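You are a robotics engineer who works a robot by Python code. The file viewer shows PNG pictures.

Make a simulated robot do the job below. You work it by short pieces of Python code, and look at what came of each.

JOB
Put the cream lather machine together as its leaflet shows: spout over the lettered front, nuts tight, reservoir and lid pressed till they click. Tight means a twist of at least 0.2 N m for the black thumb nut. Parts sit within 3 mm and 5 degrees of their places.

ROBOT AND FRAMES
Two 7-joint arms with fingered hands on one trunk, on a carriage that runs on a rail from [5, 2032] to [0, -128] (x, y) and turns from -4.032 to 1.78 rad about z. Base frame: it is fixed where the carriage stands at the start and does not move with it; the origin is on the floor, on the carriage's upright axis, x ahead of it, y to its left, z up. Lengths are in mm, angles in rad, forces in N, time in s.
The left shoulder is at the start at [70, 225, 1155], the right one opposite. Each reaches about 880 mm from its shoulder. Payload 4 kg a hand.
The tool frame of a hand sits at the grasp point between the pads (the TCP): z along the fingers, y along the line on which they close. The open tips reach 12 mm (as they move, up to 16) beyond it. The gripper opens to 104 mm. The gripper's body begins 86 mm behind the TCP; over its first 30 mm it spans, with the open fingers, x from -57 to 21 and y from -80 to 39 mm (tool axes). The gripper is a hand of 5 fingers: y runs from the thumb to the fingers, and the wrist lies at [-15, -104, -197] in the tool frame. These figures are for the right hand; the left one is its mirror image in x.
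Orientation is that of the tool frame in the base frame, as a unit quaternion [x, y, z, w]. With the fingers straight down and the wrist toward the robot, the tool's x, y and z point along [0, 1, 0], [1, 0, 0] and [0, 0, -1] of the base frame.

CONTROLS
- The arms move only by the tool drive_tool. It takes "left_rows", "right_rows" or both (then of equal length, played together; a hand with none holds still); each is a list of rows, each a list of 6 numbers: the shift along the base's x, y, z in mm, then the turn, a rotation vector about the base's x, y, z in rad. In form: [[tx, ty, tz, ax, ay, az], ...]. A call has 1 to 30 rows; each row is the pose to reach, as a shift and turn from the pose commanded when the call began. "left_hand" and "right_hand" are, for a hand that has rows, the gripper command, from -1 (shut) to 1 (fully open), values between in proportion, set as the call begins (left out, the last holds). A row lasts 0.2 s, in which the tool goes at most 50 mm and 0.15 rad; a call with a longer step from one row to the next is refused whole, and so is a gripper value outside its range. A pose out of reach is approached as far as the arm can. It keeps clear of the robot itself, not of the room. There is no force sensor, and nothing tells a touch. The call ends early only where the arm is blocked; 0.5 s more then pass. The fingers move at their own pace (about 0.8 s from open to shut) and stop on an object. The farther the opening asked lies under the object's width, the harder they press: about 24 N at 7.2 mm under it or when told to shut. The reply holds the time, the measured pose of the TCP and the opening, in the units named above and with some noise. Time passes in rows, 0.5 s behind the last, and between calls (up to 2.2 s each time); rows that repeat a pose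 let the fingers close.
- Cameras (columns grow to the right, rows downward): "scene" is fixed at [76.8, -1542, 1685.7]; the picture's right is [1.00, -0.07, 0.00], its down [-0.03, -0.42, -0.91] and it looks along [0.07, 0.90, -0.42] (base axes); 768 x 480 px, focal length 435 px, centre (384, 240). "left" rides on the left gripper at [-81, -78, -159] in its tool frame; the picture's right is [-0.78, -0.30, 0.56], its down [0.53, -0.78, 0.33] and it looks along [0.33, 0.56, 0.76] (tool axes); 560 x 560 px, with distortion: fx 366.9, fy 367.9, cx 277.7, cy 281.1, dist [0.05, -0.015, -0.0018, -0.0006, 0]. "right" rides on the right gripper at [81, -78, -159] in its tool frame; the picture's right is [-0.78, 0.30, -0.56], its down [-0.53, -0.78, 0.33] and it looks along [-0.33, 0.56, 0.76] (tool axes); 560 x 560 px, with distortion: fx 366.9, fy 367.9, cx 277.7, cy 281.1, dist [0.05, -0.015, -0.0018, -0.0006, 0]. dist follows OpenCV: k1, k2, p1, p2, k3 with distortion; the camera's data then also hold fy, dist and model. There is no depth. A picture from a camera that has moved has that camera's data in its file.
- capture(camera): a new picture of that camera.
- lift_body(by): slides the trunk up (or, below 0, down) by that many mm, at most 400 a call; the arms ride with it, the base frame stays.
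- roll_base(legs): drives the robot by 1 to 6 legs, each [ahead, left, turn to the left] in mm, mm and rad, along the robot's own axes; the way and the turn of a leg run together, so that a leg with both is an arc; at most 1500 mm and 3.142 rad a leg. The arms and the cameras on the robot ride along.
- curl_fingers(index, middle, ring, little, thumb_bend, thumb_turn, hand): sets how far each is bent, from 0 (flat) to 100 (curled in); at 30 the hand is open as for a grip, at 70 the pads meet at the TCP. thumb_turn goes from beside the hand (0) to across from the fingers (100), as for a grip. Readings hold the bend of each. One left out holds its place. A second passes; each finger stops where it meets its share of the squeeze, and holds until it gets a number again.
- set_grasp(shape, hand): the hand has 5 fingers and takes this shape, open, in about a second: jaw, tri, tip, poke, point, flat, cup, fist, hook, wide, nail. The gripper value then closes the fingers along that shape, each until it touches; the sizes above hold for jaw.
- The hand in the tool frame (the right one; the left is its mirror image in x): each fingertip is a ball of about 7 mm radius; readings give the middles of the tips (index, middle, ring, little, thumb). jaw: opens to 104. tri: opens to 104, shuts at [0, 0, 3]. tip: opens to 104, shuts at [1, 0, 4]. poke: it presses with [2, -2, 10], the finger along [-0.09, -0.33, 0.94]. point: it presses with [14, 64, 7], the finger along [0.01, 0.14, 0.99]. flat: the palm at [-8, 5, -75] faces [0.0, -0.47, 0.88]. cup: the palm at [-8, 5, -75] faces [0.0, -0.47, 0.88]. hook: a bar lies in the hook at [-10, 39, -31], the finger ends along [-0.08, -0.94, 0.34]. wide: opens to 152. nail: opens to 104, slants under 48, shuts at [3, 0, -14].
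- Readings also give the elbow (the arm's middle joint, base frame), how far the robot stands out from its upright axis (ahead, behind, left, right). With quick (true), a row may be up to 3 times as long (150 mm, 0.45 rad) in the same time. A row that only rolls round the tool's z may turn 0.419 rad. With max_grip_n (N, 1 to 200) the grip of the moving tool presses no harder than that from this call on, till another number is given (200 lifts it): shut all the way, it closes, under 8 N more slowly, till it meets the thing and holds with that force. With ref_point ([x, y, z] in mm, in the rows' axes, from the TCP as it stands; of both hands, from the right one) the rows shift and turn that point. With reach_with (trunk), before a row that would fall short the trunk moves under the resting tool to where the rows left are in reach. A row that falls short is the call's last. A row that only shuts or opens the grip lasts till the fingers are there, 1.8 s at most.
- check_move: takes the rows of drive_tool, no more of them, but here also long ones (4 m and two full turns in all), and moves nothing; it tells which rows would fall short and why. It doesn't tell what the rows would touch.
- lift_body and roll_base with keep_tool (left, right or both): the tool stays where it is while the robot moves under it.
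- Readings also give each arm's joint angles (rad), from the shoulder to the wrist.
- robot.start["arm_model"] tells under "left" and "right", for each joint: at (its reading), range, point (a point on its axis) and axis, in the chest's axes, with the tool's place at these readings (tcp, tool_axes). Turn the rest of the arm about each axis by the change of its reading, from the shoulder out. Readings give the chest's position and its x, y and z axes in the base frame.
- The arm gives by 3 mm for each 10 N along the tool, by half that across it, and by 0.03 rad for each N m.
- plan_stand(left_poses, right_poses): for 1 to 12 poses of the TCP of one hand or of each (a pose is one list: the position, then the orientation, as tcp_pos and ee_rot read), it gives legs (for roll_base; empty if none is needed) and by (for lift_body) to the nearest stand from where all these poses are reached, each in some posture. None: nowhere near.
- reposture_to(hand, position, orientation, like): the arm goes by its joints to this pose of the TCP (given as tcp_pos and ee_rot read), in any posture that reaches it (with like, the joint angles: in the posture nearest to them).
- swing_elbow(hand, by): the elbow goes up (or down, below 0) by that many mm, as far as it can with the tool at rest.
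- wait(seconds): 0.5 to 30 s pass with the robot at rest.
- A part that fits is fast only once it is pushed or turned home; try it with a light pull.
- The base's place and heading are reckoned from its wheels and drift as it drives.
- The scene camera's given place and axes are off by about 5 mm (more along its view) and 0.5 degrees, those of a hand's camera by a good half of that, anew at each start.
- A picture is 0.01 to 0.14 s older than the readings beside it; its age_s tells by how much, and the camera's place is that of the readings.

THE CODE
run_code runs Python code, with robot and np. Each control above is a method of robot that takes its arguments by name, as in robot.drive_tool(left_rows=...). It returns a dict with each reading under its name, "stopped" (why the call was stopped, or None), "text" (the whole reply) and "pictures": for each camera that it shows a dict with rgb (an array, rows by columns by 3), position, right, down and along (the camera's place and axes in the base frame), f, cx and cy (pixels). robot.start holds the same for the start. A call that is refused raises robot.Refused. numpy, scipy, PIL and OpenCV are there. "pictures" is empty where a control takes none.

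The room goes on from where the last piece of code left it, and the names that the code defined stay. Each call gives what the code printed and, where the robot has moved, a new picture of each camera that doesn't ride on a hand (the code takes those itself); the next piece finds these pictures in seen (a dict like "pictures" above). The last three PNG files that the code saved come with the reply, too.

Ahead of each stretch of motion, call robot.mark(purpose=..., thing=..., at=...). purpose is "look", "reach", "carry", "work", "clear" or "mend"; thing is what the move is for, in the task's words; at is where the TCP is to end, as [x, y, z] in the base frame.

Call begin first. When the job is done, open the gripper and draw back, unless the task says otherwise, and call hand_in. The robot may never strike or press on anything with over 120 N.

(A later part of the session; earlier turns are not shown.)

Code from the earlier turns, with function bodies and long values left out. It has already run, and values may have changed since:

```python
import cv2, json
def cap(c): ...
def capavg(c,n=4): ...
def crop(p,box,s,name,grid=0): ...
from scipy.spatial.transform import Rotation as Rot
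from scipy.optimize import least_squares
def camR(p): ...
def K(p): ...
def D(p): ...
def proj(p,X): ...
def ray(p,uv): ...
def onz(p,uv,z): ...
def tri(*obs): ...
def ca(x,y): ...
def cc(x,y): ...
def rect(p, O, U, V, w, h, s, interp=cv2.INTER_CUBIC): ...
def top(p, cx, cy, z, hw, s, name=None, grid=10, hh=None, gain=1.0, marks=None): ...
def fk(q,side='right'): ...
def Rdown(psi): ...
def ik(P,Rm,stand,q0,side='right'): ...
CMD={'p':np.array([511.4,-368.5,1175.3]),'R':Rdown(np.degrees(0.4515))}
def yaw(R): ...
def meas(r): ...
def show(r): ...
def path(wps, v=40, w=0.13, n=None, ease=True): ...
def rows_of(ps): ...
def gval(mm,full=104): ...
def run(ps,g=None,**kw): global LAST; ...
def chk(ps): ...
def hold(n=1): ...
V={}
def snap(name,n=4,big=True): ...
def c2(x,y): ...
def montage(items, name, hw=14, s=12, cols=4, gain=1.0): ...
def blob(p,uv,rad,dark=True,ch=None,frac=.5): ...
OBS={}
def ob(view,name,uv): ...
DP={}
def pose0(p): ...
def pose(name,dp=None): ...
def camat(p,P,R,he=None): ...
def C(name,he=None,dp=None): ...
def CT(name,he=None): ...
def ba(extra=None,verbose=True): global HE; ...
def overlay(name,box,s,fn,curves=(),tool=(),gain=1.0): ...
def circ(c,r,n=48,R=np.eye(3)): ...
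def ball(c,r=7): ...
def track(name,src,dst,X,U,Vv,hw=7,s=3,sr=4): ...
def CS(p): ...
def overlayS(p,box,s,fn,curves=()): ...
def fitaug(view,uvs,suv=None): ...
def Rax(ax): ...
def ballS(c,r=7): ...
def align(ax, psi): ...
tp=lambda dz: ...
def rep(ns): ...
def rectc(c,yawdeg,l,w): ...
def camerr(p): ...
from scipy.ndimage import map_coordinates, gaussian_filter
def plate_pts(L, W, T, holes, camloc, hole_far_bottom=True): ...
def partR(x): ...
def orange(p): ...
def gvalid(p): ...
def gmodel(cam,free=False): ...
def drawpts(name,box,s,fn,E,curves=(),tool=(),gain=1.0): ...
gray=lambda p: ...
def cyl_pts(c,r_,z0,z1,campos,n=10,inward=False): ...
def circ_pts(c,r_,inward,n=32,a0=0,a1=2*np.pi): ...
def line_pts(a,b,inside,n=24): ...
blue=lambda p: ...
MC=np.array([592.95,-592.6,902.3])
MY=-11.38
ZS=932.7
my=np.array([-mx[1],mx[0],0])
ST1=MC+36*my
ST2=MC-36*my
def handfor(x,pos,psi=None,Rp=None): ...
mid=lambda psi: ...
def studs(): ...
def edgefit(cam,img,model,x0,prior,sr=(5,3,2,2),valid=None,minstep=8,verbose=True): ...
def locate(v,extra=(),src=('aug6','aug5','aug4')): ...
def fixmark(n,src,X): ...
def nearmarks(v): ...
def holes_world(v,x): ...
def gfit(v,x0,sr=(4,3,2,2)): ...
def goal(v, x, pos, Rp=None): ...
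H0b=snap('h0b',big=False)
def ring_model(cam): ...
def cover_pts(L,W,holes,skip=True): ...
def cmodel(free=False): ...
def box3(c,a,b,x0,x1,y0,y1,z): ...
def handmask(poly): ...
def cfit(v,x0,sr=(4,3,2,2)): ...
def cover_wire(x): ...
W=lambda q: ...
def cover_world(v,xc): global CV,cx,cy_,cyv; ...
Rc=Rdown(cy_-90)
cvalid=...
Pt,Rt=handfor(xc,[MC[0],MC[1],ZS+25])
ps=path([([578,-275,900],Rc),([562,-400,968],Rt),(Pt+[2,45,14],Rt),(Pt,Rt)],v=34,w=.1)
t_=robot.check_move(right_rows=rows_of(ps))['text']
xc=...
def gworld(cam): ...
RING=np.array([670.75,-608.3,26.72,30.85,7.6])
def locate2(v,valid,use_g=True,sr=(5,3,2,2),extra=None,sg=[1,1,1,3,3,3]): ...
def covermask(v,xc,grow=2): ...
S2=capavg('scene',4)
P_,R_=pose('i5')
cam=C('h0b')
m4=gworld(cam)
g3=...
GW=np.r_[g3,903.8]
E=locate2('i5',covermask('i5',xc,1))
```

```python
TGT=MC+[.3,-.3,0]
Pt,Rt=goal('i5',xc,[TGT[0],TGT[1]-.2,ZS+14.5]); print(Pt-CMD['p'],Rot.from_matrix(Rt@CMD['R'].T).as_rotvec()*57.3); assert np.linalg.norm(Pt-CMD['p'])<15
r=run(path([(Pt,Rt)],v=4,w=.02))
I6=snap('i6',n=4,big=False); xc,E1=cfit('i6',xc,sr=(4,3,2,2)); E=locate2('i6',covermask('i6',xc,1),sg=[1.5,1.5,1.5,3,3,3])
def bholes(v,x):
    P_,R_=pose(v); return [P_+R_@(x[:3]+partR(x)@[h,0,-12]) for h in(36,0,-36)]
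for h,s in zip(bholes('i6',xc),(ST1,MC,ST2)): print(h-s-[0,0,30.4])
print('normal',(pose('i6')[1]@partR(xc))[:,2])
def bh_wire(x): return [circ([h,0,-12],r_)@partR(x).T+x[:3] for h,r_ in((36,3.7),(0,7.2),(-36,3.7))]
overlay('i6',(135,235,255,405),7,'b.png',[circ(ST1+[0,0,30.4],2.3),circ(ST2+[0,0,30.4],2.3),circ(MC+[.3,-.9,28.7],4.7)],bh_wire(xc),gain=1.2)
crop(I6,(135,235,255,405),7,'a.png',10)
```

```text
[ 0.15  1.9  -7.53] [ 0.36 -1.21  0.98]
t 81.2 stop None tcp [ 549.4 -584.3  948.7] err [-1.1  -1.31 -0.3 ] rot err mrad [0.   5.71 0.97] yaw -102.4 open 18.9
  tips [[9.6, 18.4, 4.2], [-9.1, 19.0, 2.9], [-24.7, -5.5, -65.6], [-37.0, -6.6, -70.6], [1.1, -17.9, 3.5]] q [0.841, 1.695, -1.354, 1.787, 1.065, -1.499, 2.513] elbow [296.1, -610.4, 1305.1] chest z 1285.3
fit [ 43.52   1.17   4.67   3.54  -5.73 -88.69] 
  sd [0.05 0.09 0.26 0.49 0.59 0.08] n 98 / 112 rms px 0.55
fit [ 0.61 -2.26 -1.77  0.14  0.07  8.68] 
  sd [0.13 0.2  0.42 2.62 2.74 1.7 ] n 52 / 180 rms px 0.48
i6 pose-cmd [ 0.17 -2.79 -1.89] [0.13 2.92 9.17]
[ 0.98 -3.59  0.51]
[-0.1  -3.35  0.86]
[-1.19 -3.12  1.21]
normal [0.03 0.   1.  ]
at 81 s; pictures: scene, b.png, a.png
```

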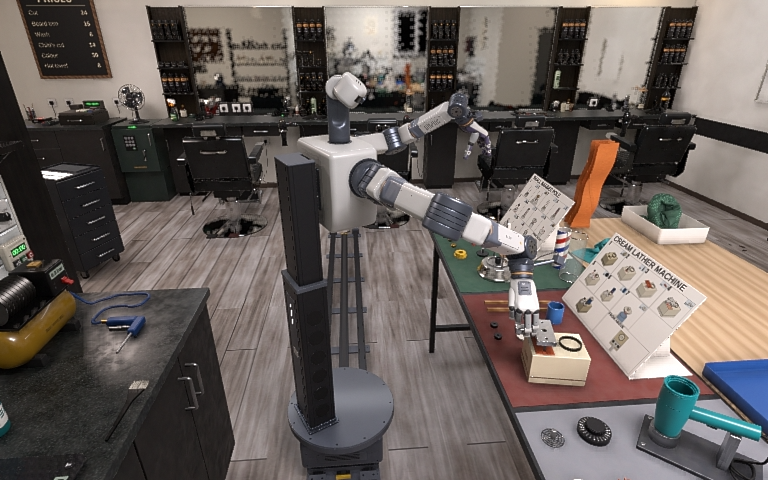

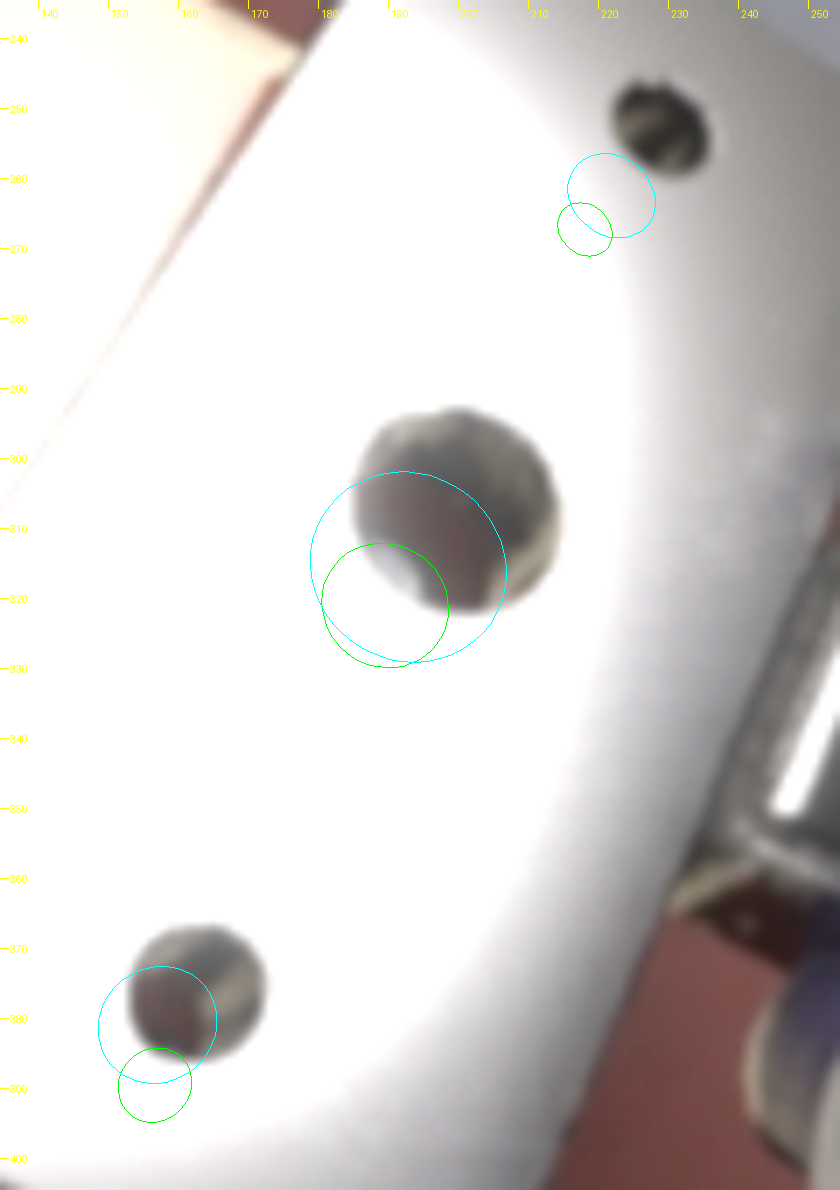

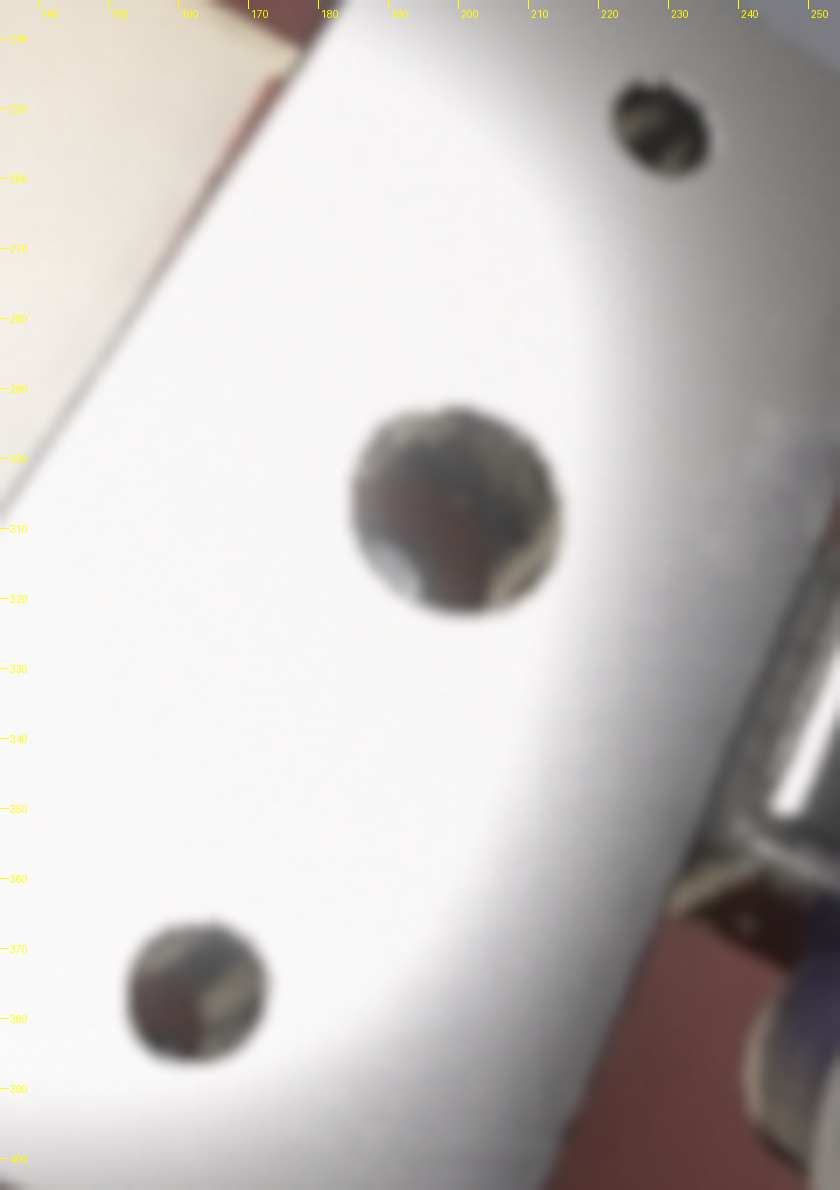

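```python
for i in range(3):
    p=snap('i7',n=3,big=False); xc,E1=edgefit(CT('i7'),p['rgb'],cmodel(),xc,lambda y:np.r_[(y[2]-xc[2])/1.,(y[3:5]-xc[3:5])/2],sr=(3,2,2),minstep=12,valid=cvalid,verbose=False); print(xc,p['age_s'])
r=robot.wait(seconds=0.5); LAST=r; show(r); print(r['right_bend'])
p=snap('i7',n=3,big=False); xc,E1=cfit('i7',xc); E=locate2('i7',covermask('i7',xc,1),sg=[1.5,1.5,1.5,3,3,3])
for h,s in zip(bholes('i7',xc),(ST1,MC,ST2)): print(h-s-[0,0,30.4])
drawpts('i7',(0,150,340,480),3.5,'b.png',np.r_[E,E1],[circ([RING[0],RING[1],MC[2]+z],r_) for z in(0,RING[4]) for r_ in RING[2:4]]+[rectc([GW[0],GW[1],GW[3]],GW[2]+90,100,50)],cover_wire(xc),gain=1.0)
```

```text
[ 43.53   1.2    4.74   3.92  -6.14 -88.66] 0.038
[ 43.51   1.2    4.75   3.69  -6.01 -88.69] 0.038
[ 43.52   1.2    4.72   3.61  -5.87 -88.69] 0.038
t 81.7 stop None tcp [ 549.2 -584.3  948.8] err [-1.3  -1.31 -0.2 ] rot err mrad [0.   5.71 0.97] yaw -102.4 open 18.9
  tips [[9.6, 18.4, 4.2], [-9.1, 19.0, 2.9], [-24.7, -5.5, -65.6], [-37.0, -6.6, -70.6], [1.1, -17.9, 3.5]] q [0.841, 1.696, -1.354, 1.787, 1.065, -1.499, 2.513] elbow [296.1, -610.4, 1305.1] chest z 1285.3
[61.0, 62.0, 100.0, 100.0, 61.0, 100.0]
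fit [ 43.53   1.26   4.82   3.35  -5.88 -88.62] 
  sd [0.04 0.08 0.22 0.45 0.57 0.08] n 98 / 112 rms px 0.54
fit [ 0.47 -2.41 -2.   -1.16 -0.28 10.02] 
  sd [0.13 0.22 0.42 2.83 2.77 1.86] n 53 / 180 rms px 0.51
i7 pose-cmd [-0.06 -2.93 -2.08] [-1.18  2.57 10.5 ]
[ 0.77 -3.83  0.02]
[-0.31 -3.59  0.55]
[-1.4  -3.35  1.07]
at 82 s; pictures: scene, b.png
```

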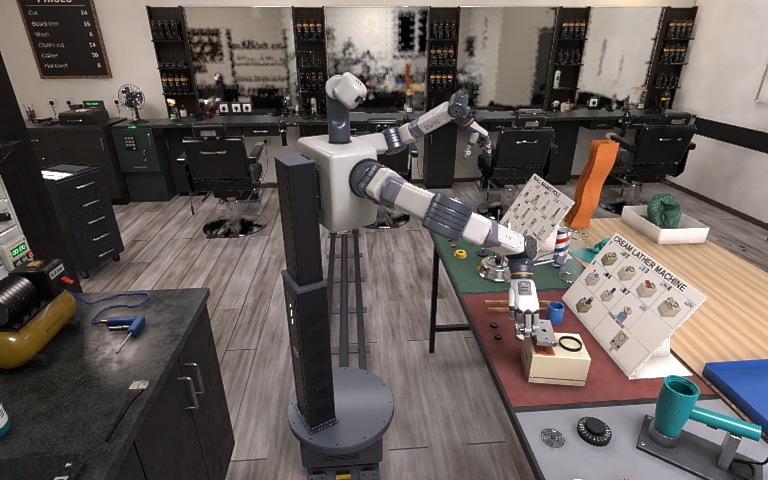

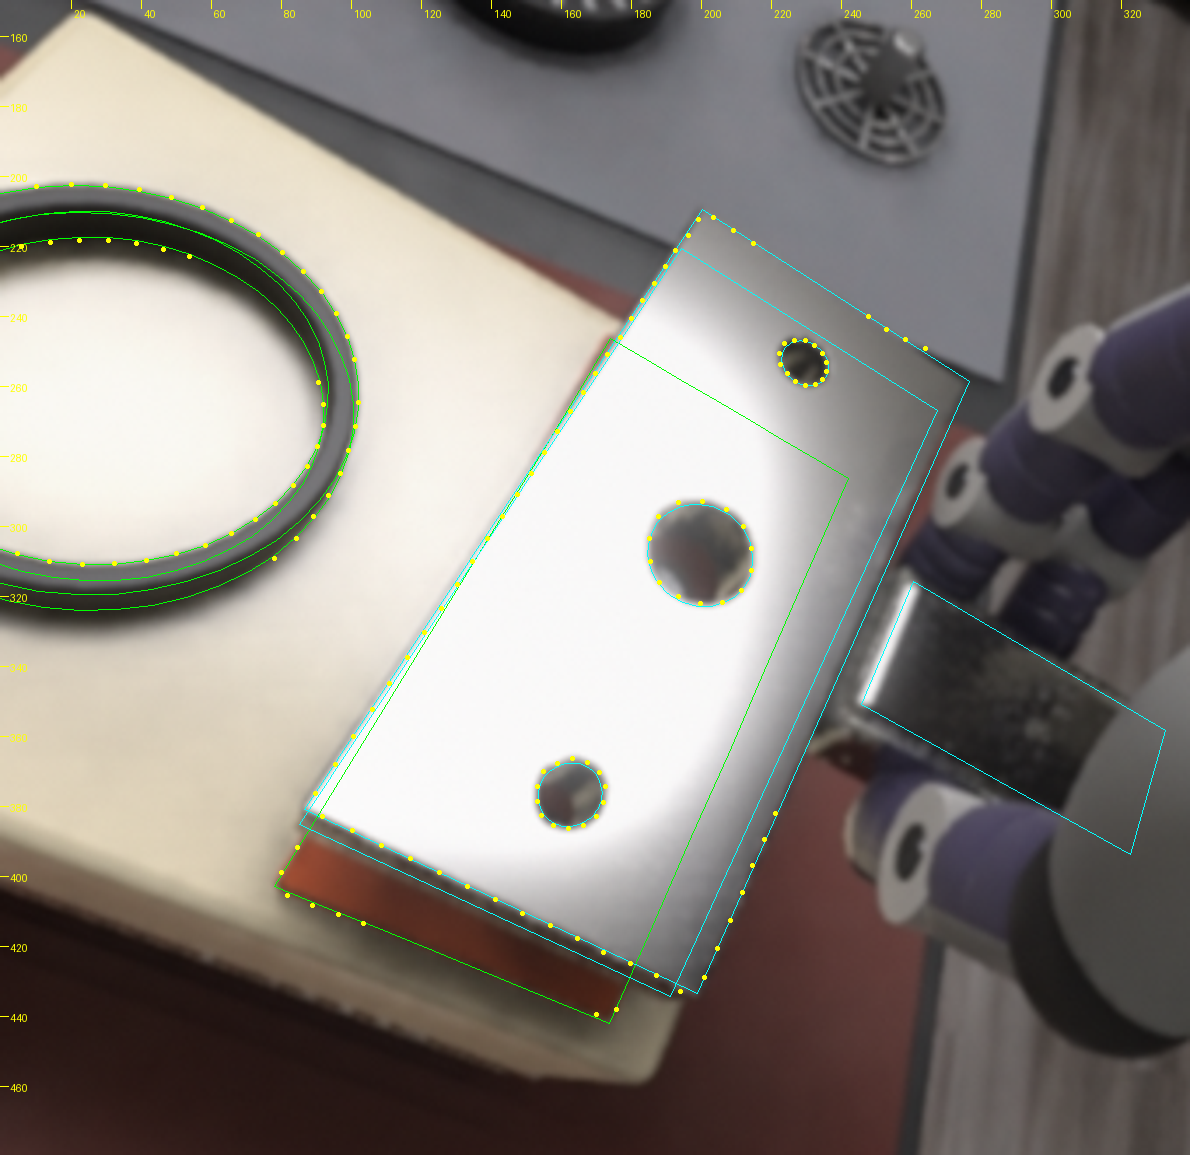

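```python
def findedges(cam,img,X,Xt,Xi,R_,minstep,valid):
    col=img.ndim==3; chans=[gaussian_filter(c.astype(float),.5) for c in (np.moveaxis(img,2,0) if col else [img])]
    uv=proj(cam,X); t=proj(cam,Xt)-uv; t/=np.linalg.norm(t,axis=1)[:,None]; n=np.c_[t[:,1],-t[:,0]]; n*=np.sign(((uv-proj(cam,Xi))*n).sum(1))[:,None]
    s=np.arange(-R_-1,R_+1.01,.1); Q=uv[:,None,:]+s[None,:,None]*n[:,None,:]
    prs=[sum(map_coordinates(im,[Q[...,1]+k*t[:,None,1],Q[...,0]+k*t[:,None,0]],order=3,mode='nearest') for k in(-.7,0,.7))/3 for im in chans]
    ds=[pr[:,:-20]-pr[:,20:] for pr in prs]; d=np.sqrt(sum(q*q for q in ds)) if col else ds[0]
    j=d.argmax(1); ok=(d.max(1)>minstep)&(j>0)&(j<d.shape[1]-1)&(uv.min(1)>3)&(uv.max(1)<556); E=uv+s[10:-10][j][:,None]*n
    if valid is not None: ok&=valid(E,n)
    return ok,E,n
rob=lambda r_:np.sign(r_)*np.sqrt(2*(np.sqrt(1+r_*r_)-1))
def locate3(v,valid,sets,sr=(5,3,2),sg=(1.2,1.2,1.2,3,3,2.5)):
    d=np.zeros(6)
    for R_ in sr:
        cam=C(v,dp=d); XX=[];EE=[];NN=[]
        for (X,Xt,Xi),img,ms in sets(cam):
            ok,E,n=findedges(cam,img,X,Xt,Xi,R_,ms,valid); XX.append(X[ok]);EE.append(E[ok]);NN.append(n[ok])
        X,E,n=map(np.concatenate,(XX,EE,NN))
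        S=least_squares(lambda y:np.r_[rob(((proj(C(v,dp=y),X)-E)*n).sum(1)/.5),y/np.array(sg)],d); d=S.x
    DP[v]=d; print(v,'dp',d,'pose-cmd',pose(v)[0]-V[v]['cmd'][0],Rot.from_matrix(pose(v)[1]@V[v]['cmd'][1].T).as_rotvec()*1e3,'n',[len(x) for x in XX],'rms',round(.5*np.sqrt(np.mean(S.fun[:-6]**2)),2)); return E
def msets(v): return lambda cam:[(ring_model(cam)(RING),gray(V[v]),20),(gworld(cam)(GW),orange(V[v]),10)]
for v,x in [('i5',np.array([43.59,-1.04,3.51,2.59,-3.74,-90.73])),('i7',xc)]:
    E=locate3(v,covermask(v,x,1),msets(v))
    for h,s in zip(bholes(v,x),(ST1,MC,ST2)): print(h-s-[0,0,30.4])
    for n,uv in (('disc',None),('pin',None)): pass
drawpts('i7',(0,150,280,480),4,'b.png',E,[circ([RING[0],RING[1],MC[2]+z],r_) for z in(0,RING[4]) for r_ in RING[2:4]]+[rectc([GW[0],GW[1],GW[3]],GW[2]+90,100,50)],[],gain=1.0)
```

```text
i5 dp [ 0.14 -1.23 -0.05  1.71  3.08  2.07] pose-cmd [-0.24 -1.59 -0.86] [2.28 5.73 2.94] n [37, 36] rms 0.49
[ 0.36 -3.07  9.32]
[-0.32 -2.93  9.62]
[-1.   -2.78  9.91]
i7 dp [ 0.62 -1.82 -1.48  1.79  3.    4.79] pose-cmd [ 0.1  -2.35 -1.56] [1.79 5.85 5.28] n [39, 20] rms 0.42
[ 1.01 -3.46  0.44]
[-0.26 -3.18  0.9 ]
[-1.52 -2.9   1.35]
at 82 s; pictures: b.png
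```

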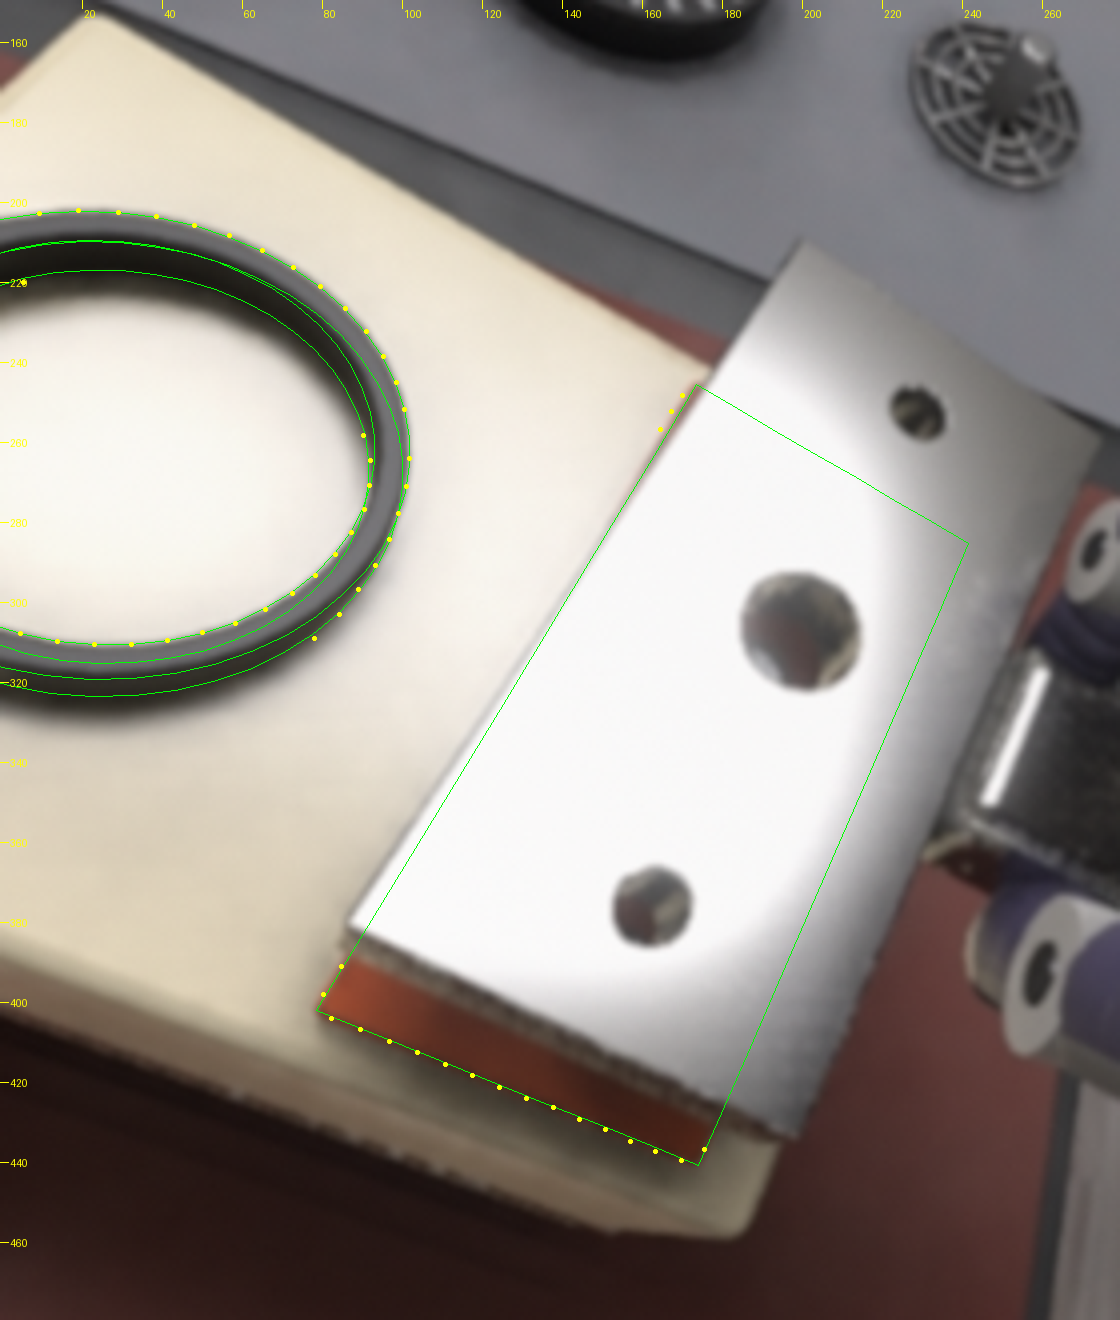

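```python
Pt,Rt=goal('i7',xc,[TGT[0],TGT[1],ZS+14.5]); print(Pt-CMD['p'],Rot.from_matrix(Rt@CMD['R'].T).as_rotvec()*57.3); assert np.linalg.norm(Pt-CMD['p'])<8
ps=path([(Pt,Rt)],n=3,ease=False); ps[0]=(ps[0][0]+[0,0,1.2],ps[0][1]); ps[1]=(ps[1][0]+[0,0,.8],ps[1][1])
r=run(ps)
def ccheck(v):
    global xc
    p=snap(v,n=4,big=False); xc,E1=cfit(v,xc,sr=(5,3,2,2)); E=locate3(v,covermask(v,xc,1),msets(v))
    for h,s in zip(bholes(v,xc),(ST1,MC,ST2)): print(h-s-[0,0,30.4])
    print('normal',(pose(v)[1]@partR(xc))[:,2]*57.3)
    overlay(v,(135,235,255,405),6,'b.png',[circ(ST1+[0,0,30.4],2.3),circ(ST2+[0,0,30.4],2.3),circ(MC+[.3,-.9,28.7],4.7)],bh_wire(xc),gain=1.2)
    crop(p,(135,235,255,405),6,'a.png',10)
ccheck('i8')
```

```text
[-0.27  1.28  0.1 ] [ 0.25 -2.09  2.08]
t 82.7 stop None tcp [ 549.2 -583.1  947.7] err [-1.03 -1.39 -1.4 ] rot err mrad [-1.96  5.44  2.79] yaw -100.2 open 18.6
  tips [[8.1, 17.9, 5.0], [-9.2, 17.8, 4.1], [-24.7, -5.5, -65.6], [-37.0, -6.6, -70.6], [1.1, -17.9, 3.5]] q [0.833, 1.719, -1.368, 1.824, 1.031, -1.447, 2.531] elbow [291.8, -612.6, 1307.2] chest z 1285.3
fit [ 42.91   2.52   4.95   2.52  -4.27 -87.24] 
  sd [0.05 0.09 0.25 0.52 0.71 0.08] n 100 / 112 rms px 0.6
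i8 dp [ 0.92 -2.08 -1.91  0.86  1.83  4.16] pose-cmd [ 0.51 -2.64 -2.47] [-0.12  4.54  5.55] n [45, 16] rms 0.3
[ 1.1  -1.87  1.77]
[ 0.24 -1.69  1.45]
[-0.61 -1.5   1.13]
normal [-1.69 -0.14 57.27]
at 83 s; pictures: scene, b.png, a.png
```

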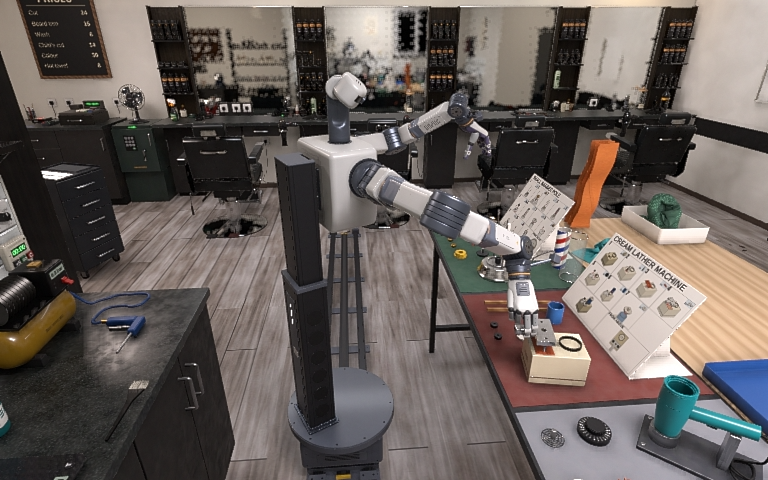

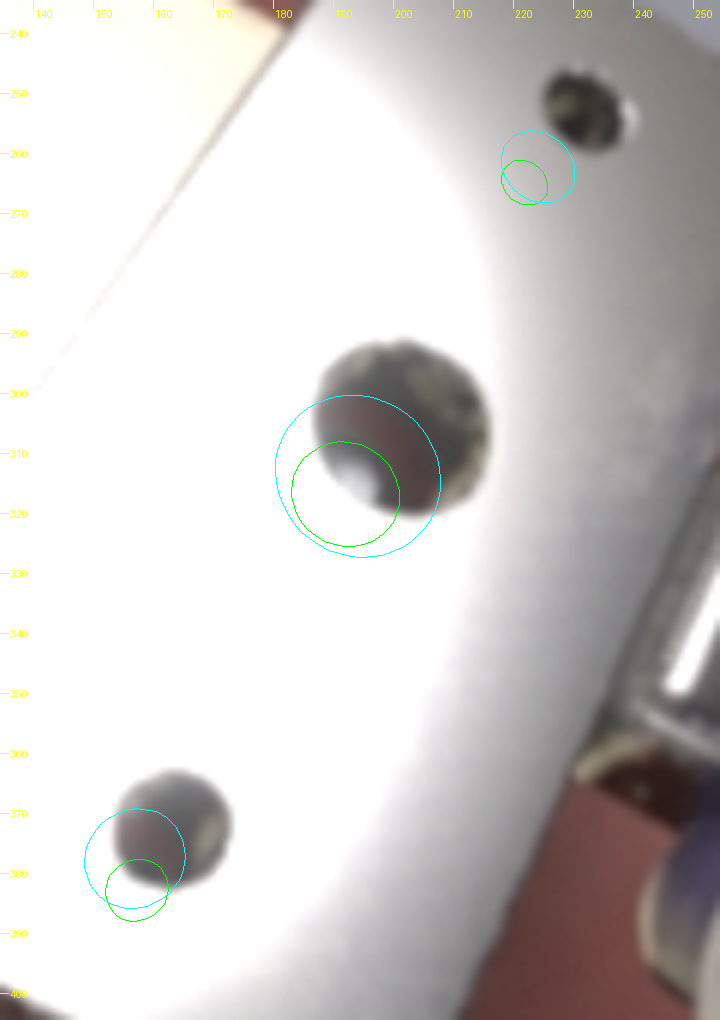

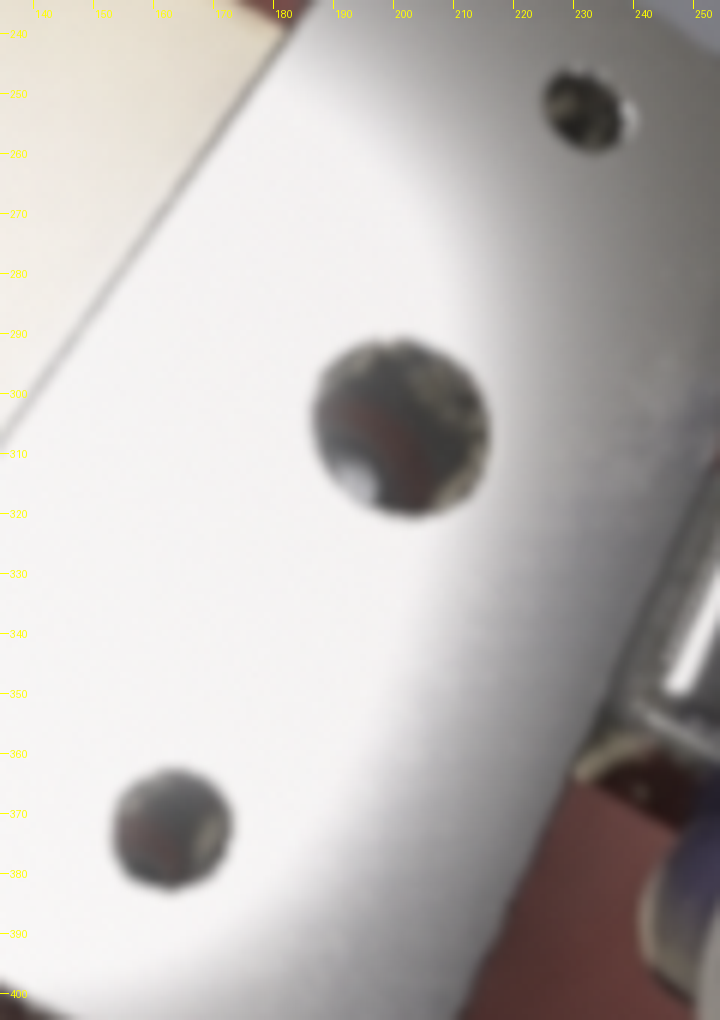

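```python
def enh(v,items,name,hw=18,s=14):
    p=dict(capavg('right',10)) if v is None else V[v]; a=p['rgb'].astype(float)
    q=dict(p); q['rgb']=np.clip((a-40)*3,0,255).astype(np.uint8); o=dict(p); oo=orange(p); o['rgb']=np.clip(np.stack([oo*10+20]*3,2),0,255).astype(np.uint8)
    montage([('',q,uv) for uv in items]+[('',o,uv) for uv in items],name,hw=hw,s=s,cols=len(items))
enh(None,[(160,375),(197,310)],'a.png')
print(proj(C('i8'),[ST1+[0,0,30.4],MC+[.3,-.9,28.7]]),proj(C('i8'),bholes('i8',xc)))
S2=capavg('scene',6); P_,R_=pose('i8'); overlayS(S2,(520,312,565,360),18,'b.png',[P_+c@R_.T for c in cover_wire(xc)[:2]]+[np.array([ST2,ST2+[0,0,30.4]])])
```

```text
[[157.36 382.83]
 [192.21 316.81]] [[157.09 377.56]
 [194.42 313.68]
 [224.25 262.3 ]]
at 83 s; pictures: a.png, b.png
```

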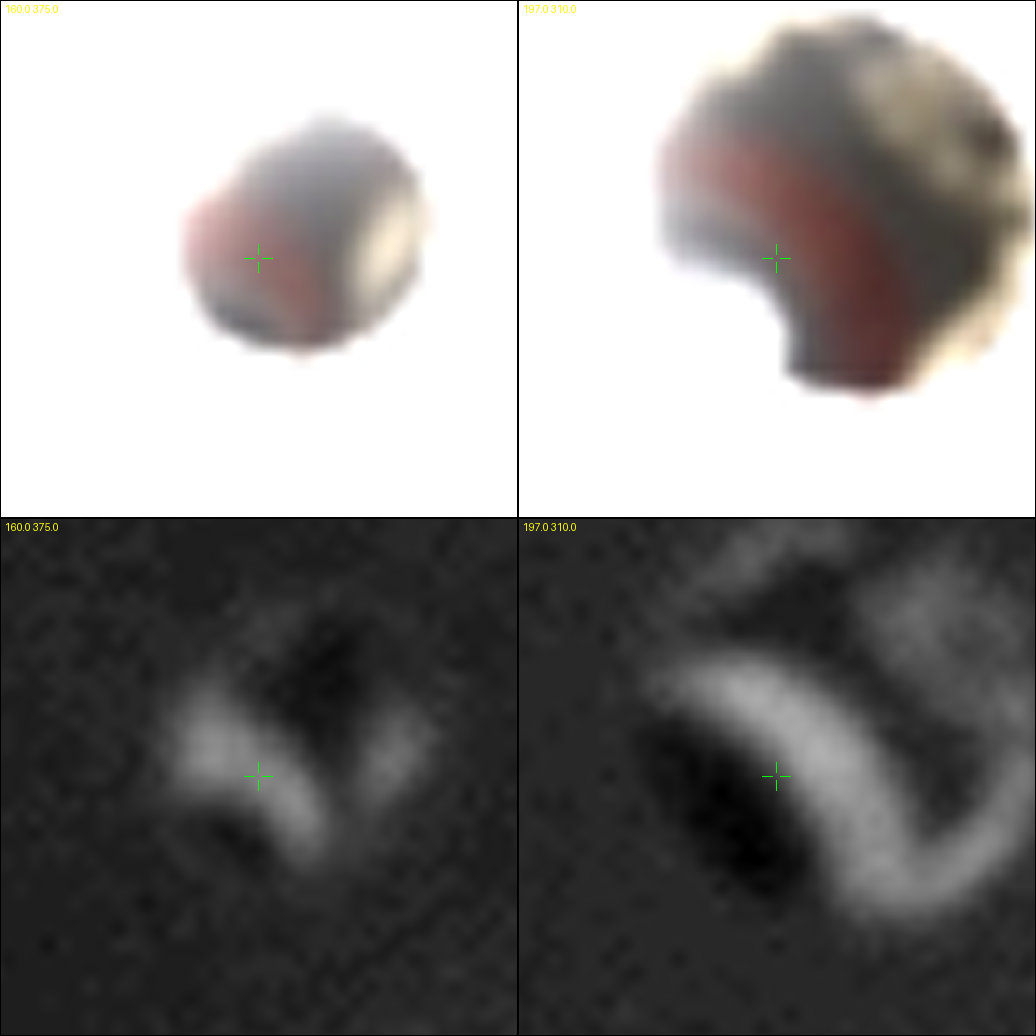

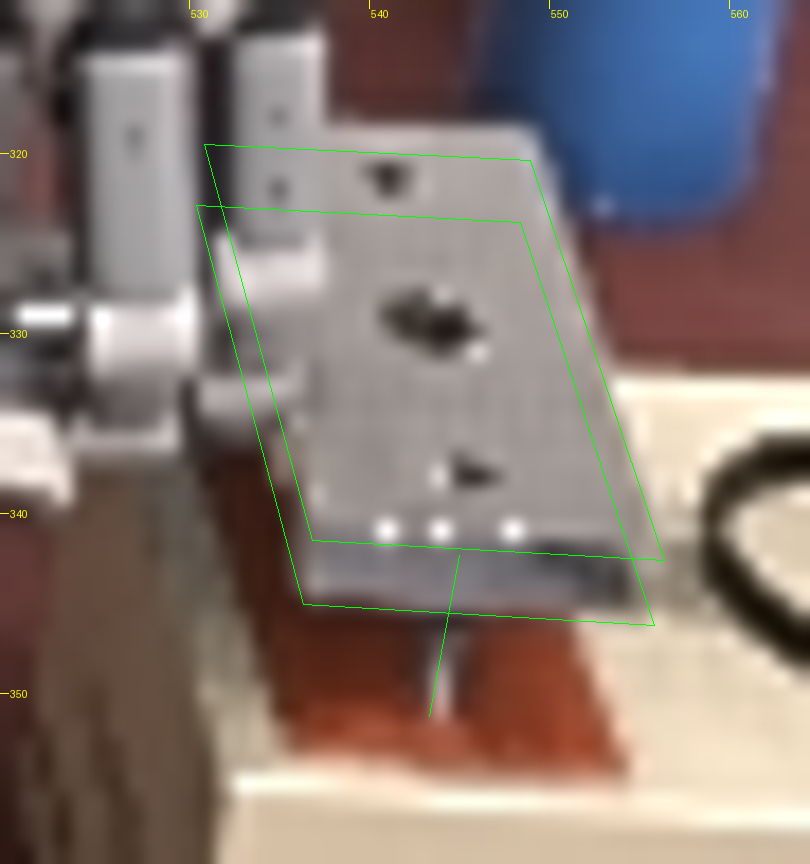

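```python
def about(c,dyaw,shift):
    Q=Rot.from_euler('z',dyaw,degrees=True).as_matrix(); return np.array(c)+Q@(CMD['p']-c)+shift,Q@CMD['R']
c=pose('i8')[0]+pose('i8')[1]@xc[:3]-(pose('i8')[0]-CMD['p'])
ps=[about(c,.9,[0,.9,.3]),about(c,1.6,[.1,1.6,-.5]),about(c,1.9,[.1,1.9,-2]),about(c,1.9,[.1,1.9,-4])]
r=run(ps); ccheck('i9')
```

```text
t 84.0 stop None tcp [ 549.8 -582.5  944.3] err [-0.23 -1.29 -0.8 ] rot err mrad [ 0.06  0.99 -2.17] yaw -98.5 open 18.6
  tips [[8.1, 17.9, 5.0], [-9.2, 17.8, 4.1], [-24.7, -5.5, -65.6], [-37.0, -6.6, -70.6], [1.1, -17.9, 3.5]] q [0.892, 1.724, -1.433, 1.834, 1.004, -1.431, 2.52] elbow [290.2, -612.6, 1306.4] chest z 1285.3
fit [ 42.63   2.09   2.22   0.12  -2.29 -87.78] 
  sd [0.06 0.13 0.31 0.47 0.71 0.08] n 103 / 112 rms px 0.67
i9 dp [ 0.24 -2.43 -1.02 -0.37  0.17  3.55] pose-cmd [ 0.15 -2.95 -1.34] [-0.34  0.66  2.46] n [47, 16] rms 0.29
[-0.42  0.16  1.67]
[0.06 0.07 1.47]
[ 0.54 -0.03  1.28]
normal [-4.63  0.55 57.11]
at 84 s; pictures: scene, b.png, a.png
```

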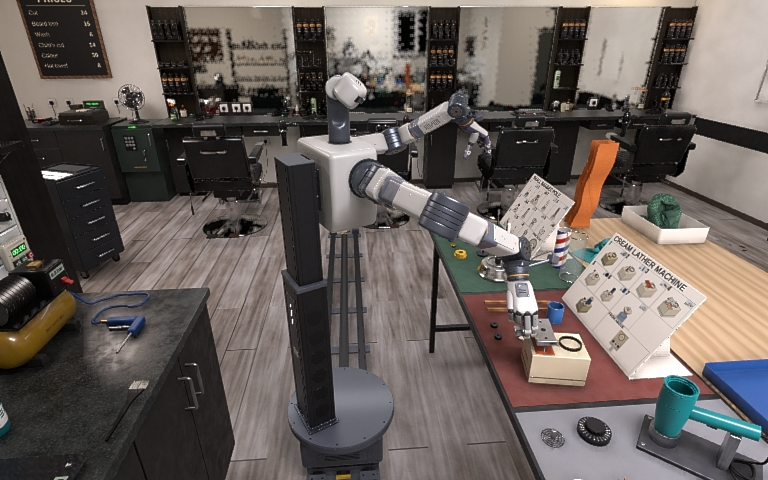

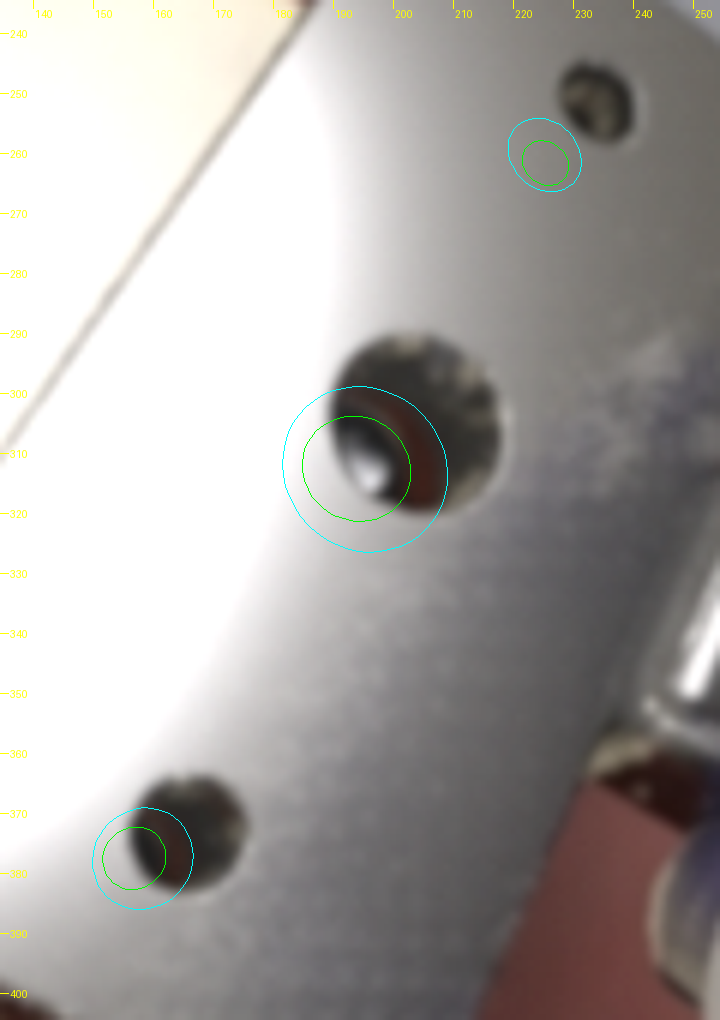

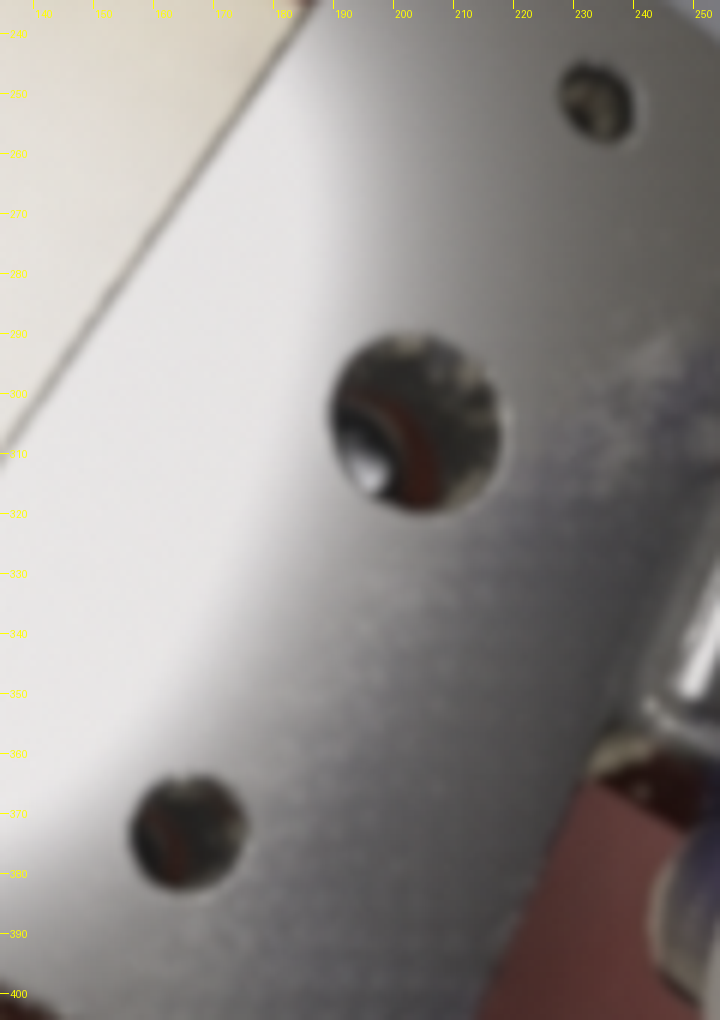

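```python
def enh(items,name,hw=18,s=16,lo=25,k=4,v=None,curves=()):
    p=dict(capavg('right',12)); a=p['rgb'].astype(float)
    q=dict(p); q['rgb']=np.clip((a-lo)*k,0,255).astype(np.uint8); o=dict(p); oo=orange(p); o['rgb']=np.clip(np.stack([oo*10]*3,2),0,255).astype(np.uint8)
    montage([('',q,uv) for uv in items]+[('',o,uv) for uv in items],name,hw=hw,s=s,cols=len(items)); return p
p=enh([(160,375),(198,309)],'a.png',lo=20)
print(proj(C('i9'),[ST1+[0,0,30.4],MC+[.3,-.9,28.7]]),proj(C('i9'),bholes('i9',xc)))
for d in ([1,0,0],[0,1,0],[0,0,1]): print(d,proj(C('i9'),[ST1+[0,0,30.4]+d,MC+[0,0,28.7]+d])-proj(C('i9'),[ST1+[0,0,30.4],MC+[0,0,28.7]]))
```

```text
[[156.91 377.5 ]
 [194.04 312.55]] [[158.43 377.54]
 [195.63 312.56]
 [225.34 260.31]]
[1, 0, 0] [[-2.16 -0.63]
 [-1.84 -0.67]]
[0, 1, 0] [[-0.78  2.18]
 [-0.58  1.75]]
[0, 0, 1] [[ 0.43 -0.35]
 [ 0.54 -0.57]]
at 84 s; pictures: a.png
```

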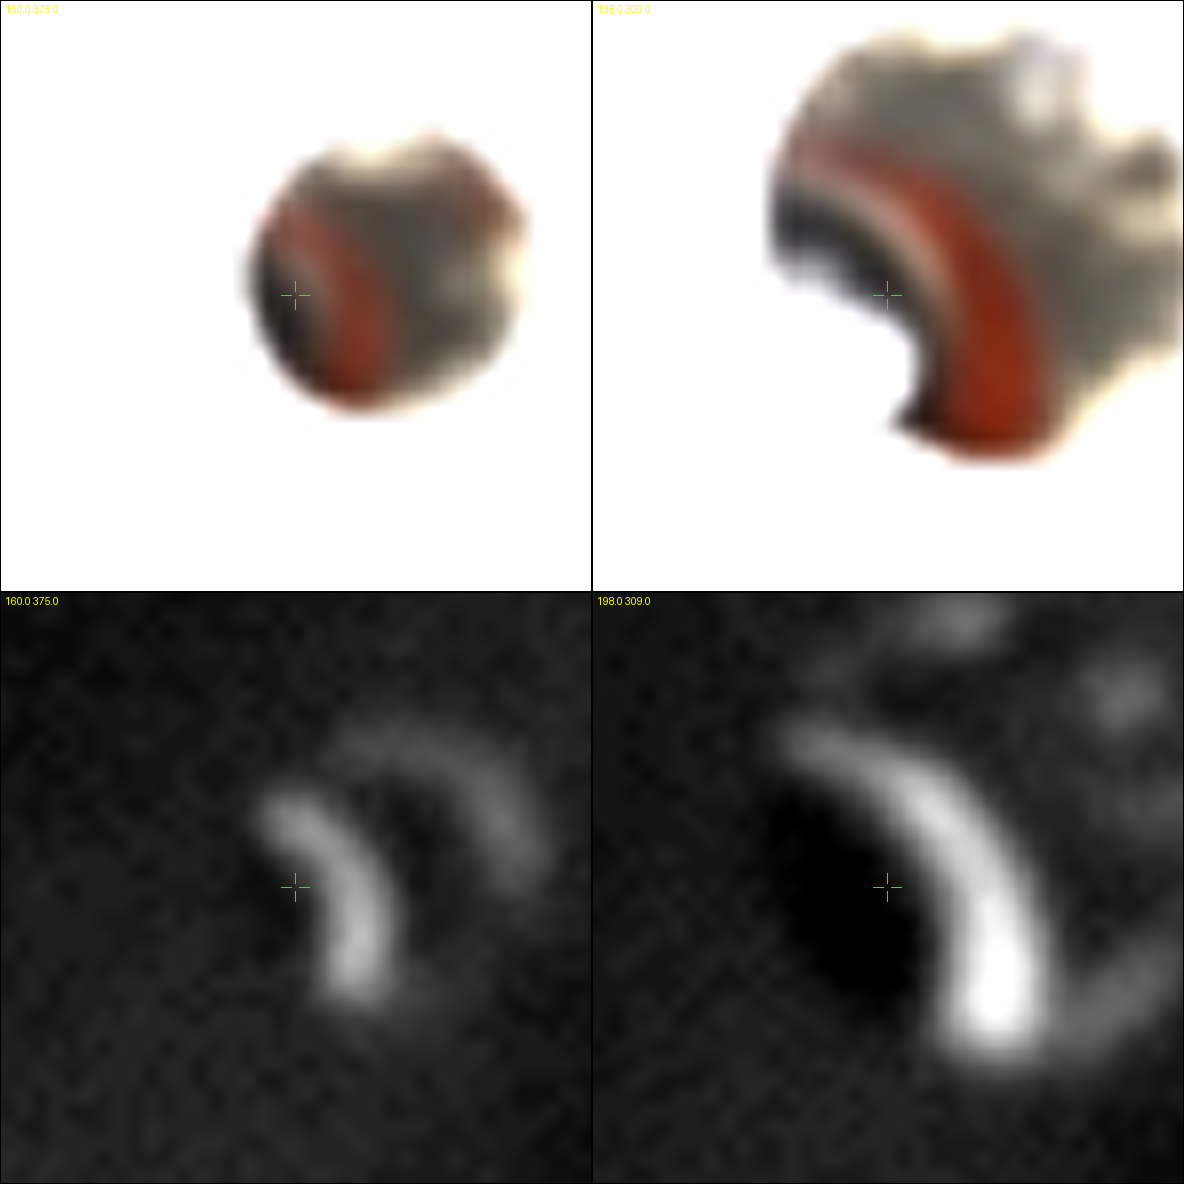

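```python
def about2(c,dyaw,pitch,shift):
    Q=Rot.from_euler('z',dyaw,degrees=True).as_matrix()@Rot.from_rotvec(my*np.radians(pitch)).as_matrix(); return np.array(c)+Q@(CMD['p']-c)+shift,Q@CMD['R']
c=CMD['p']+pose('i9')[1]@(xc[:3]+partR(xc)@[0,0,-13])
ps=[about2(c,-.2,1.5,[.3,0,0]),about2(c,-.5,3,[.7,0,-.3]),about2(c,-.9,3,[1.1,0,-1]),about2(c,-.2,3,[.6,-.3,-2]),about2(c,-.5,3,[.6,0,-3.5])]
r=run(ps); ccheck('i10'); p=enh([(160,375),(198,309)],'a.png',lo=20)
```

```text
t 85.3 stop None tcp [ 549.9 -582.6  943.5] err [-1.4  -1.63 -0.38] rot err mrad [-4.15  3.48  1.45] yaw -98.9 open 18.6
  tips [[8.1, 17.9, 5.0], [-9.2, 17.8, 4.1], [-24.7, -5.5, -65.6], [-37.0, -6.6, -70.6], [1.1, -17.9, 3.5]] q [0.897, 1.696, -1.417, 1.789, 1.047, -1.471, 2.461] elbow [296.2, -608.3, 1301.0] chest z 1285.3
fit [ 42.78   2.92   4.65   5.67  -9.57 -86.88] 
  sd [0.06 0.1  0.26 0.88 0.85 0.12] n 99 / 112 rms px 0.66
i10 dp [ 0.78 -2.28 -1.8   0.64  1.68  2.49] pose-cmd [ 0.22 -2.93 -1.95] [-1.43  3.42  3.22] n [41, 10] rms 0.3
[-0.68 -0.67 -5.76]
[-0.82 -0.63 -5.11]
[-0.95 -0.6  -4.45]
normal [ 6.75 -0.33 56.9 ]
at 85 s; pictures: scene, b.png, a.png
```

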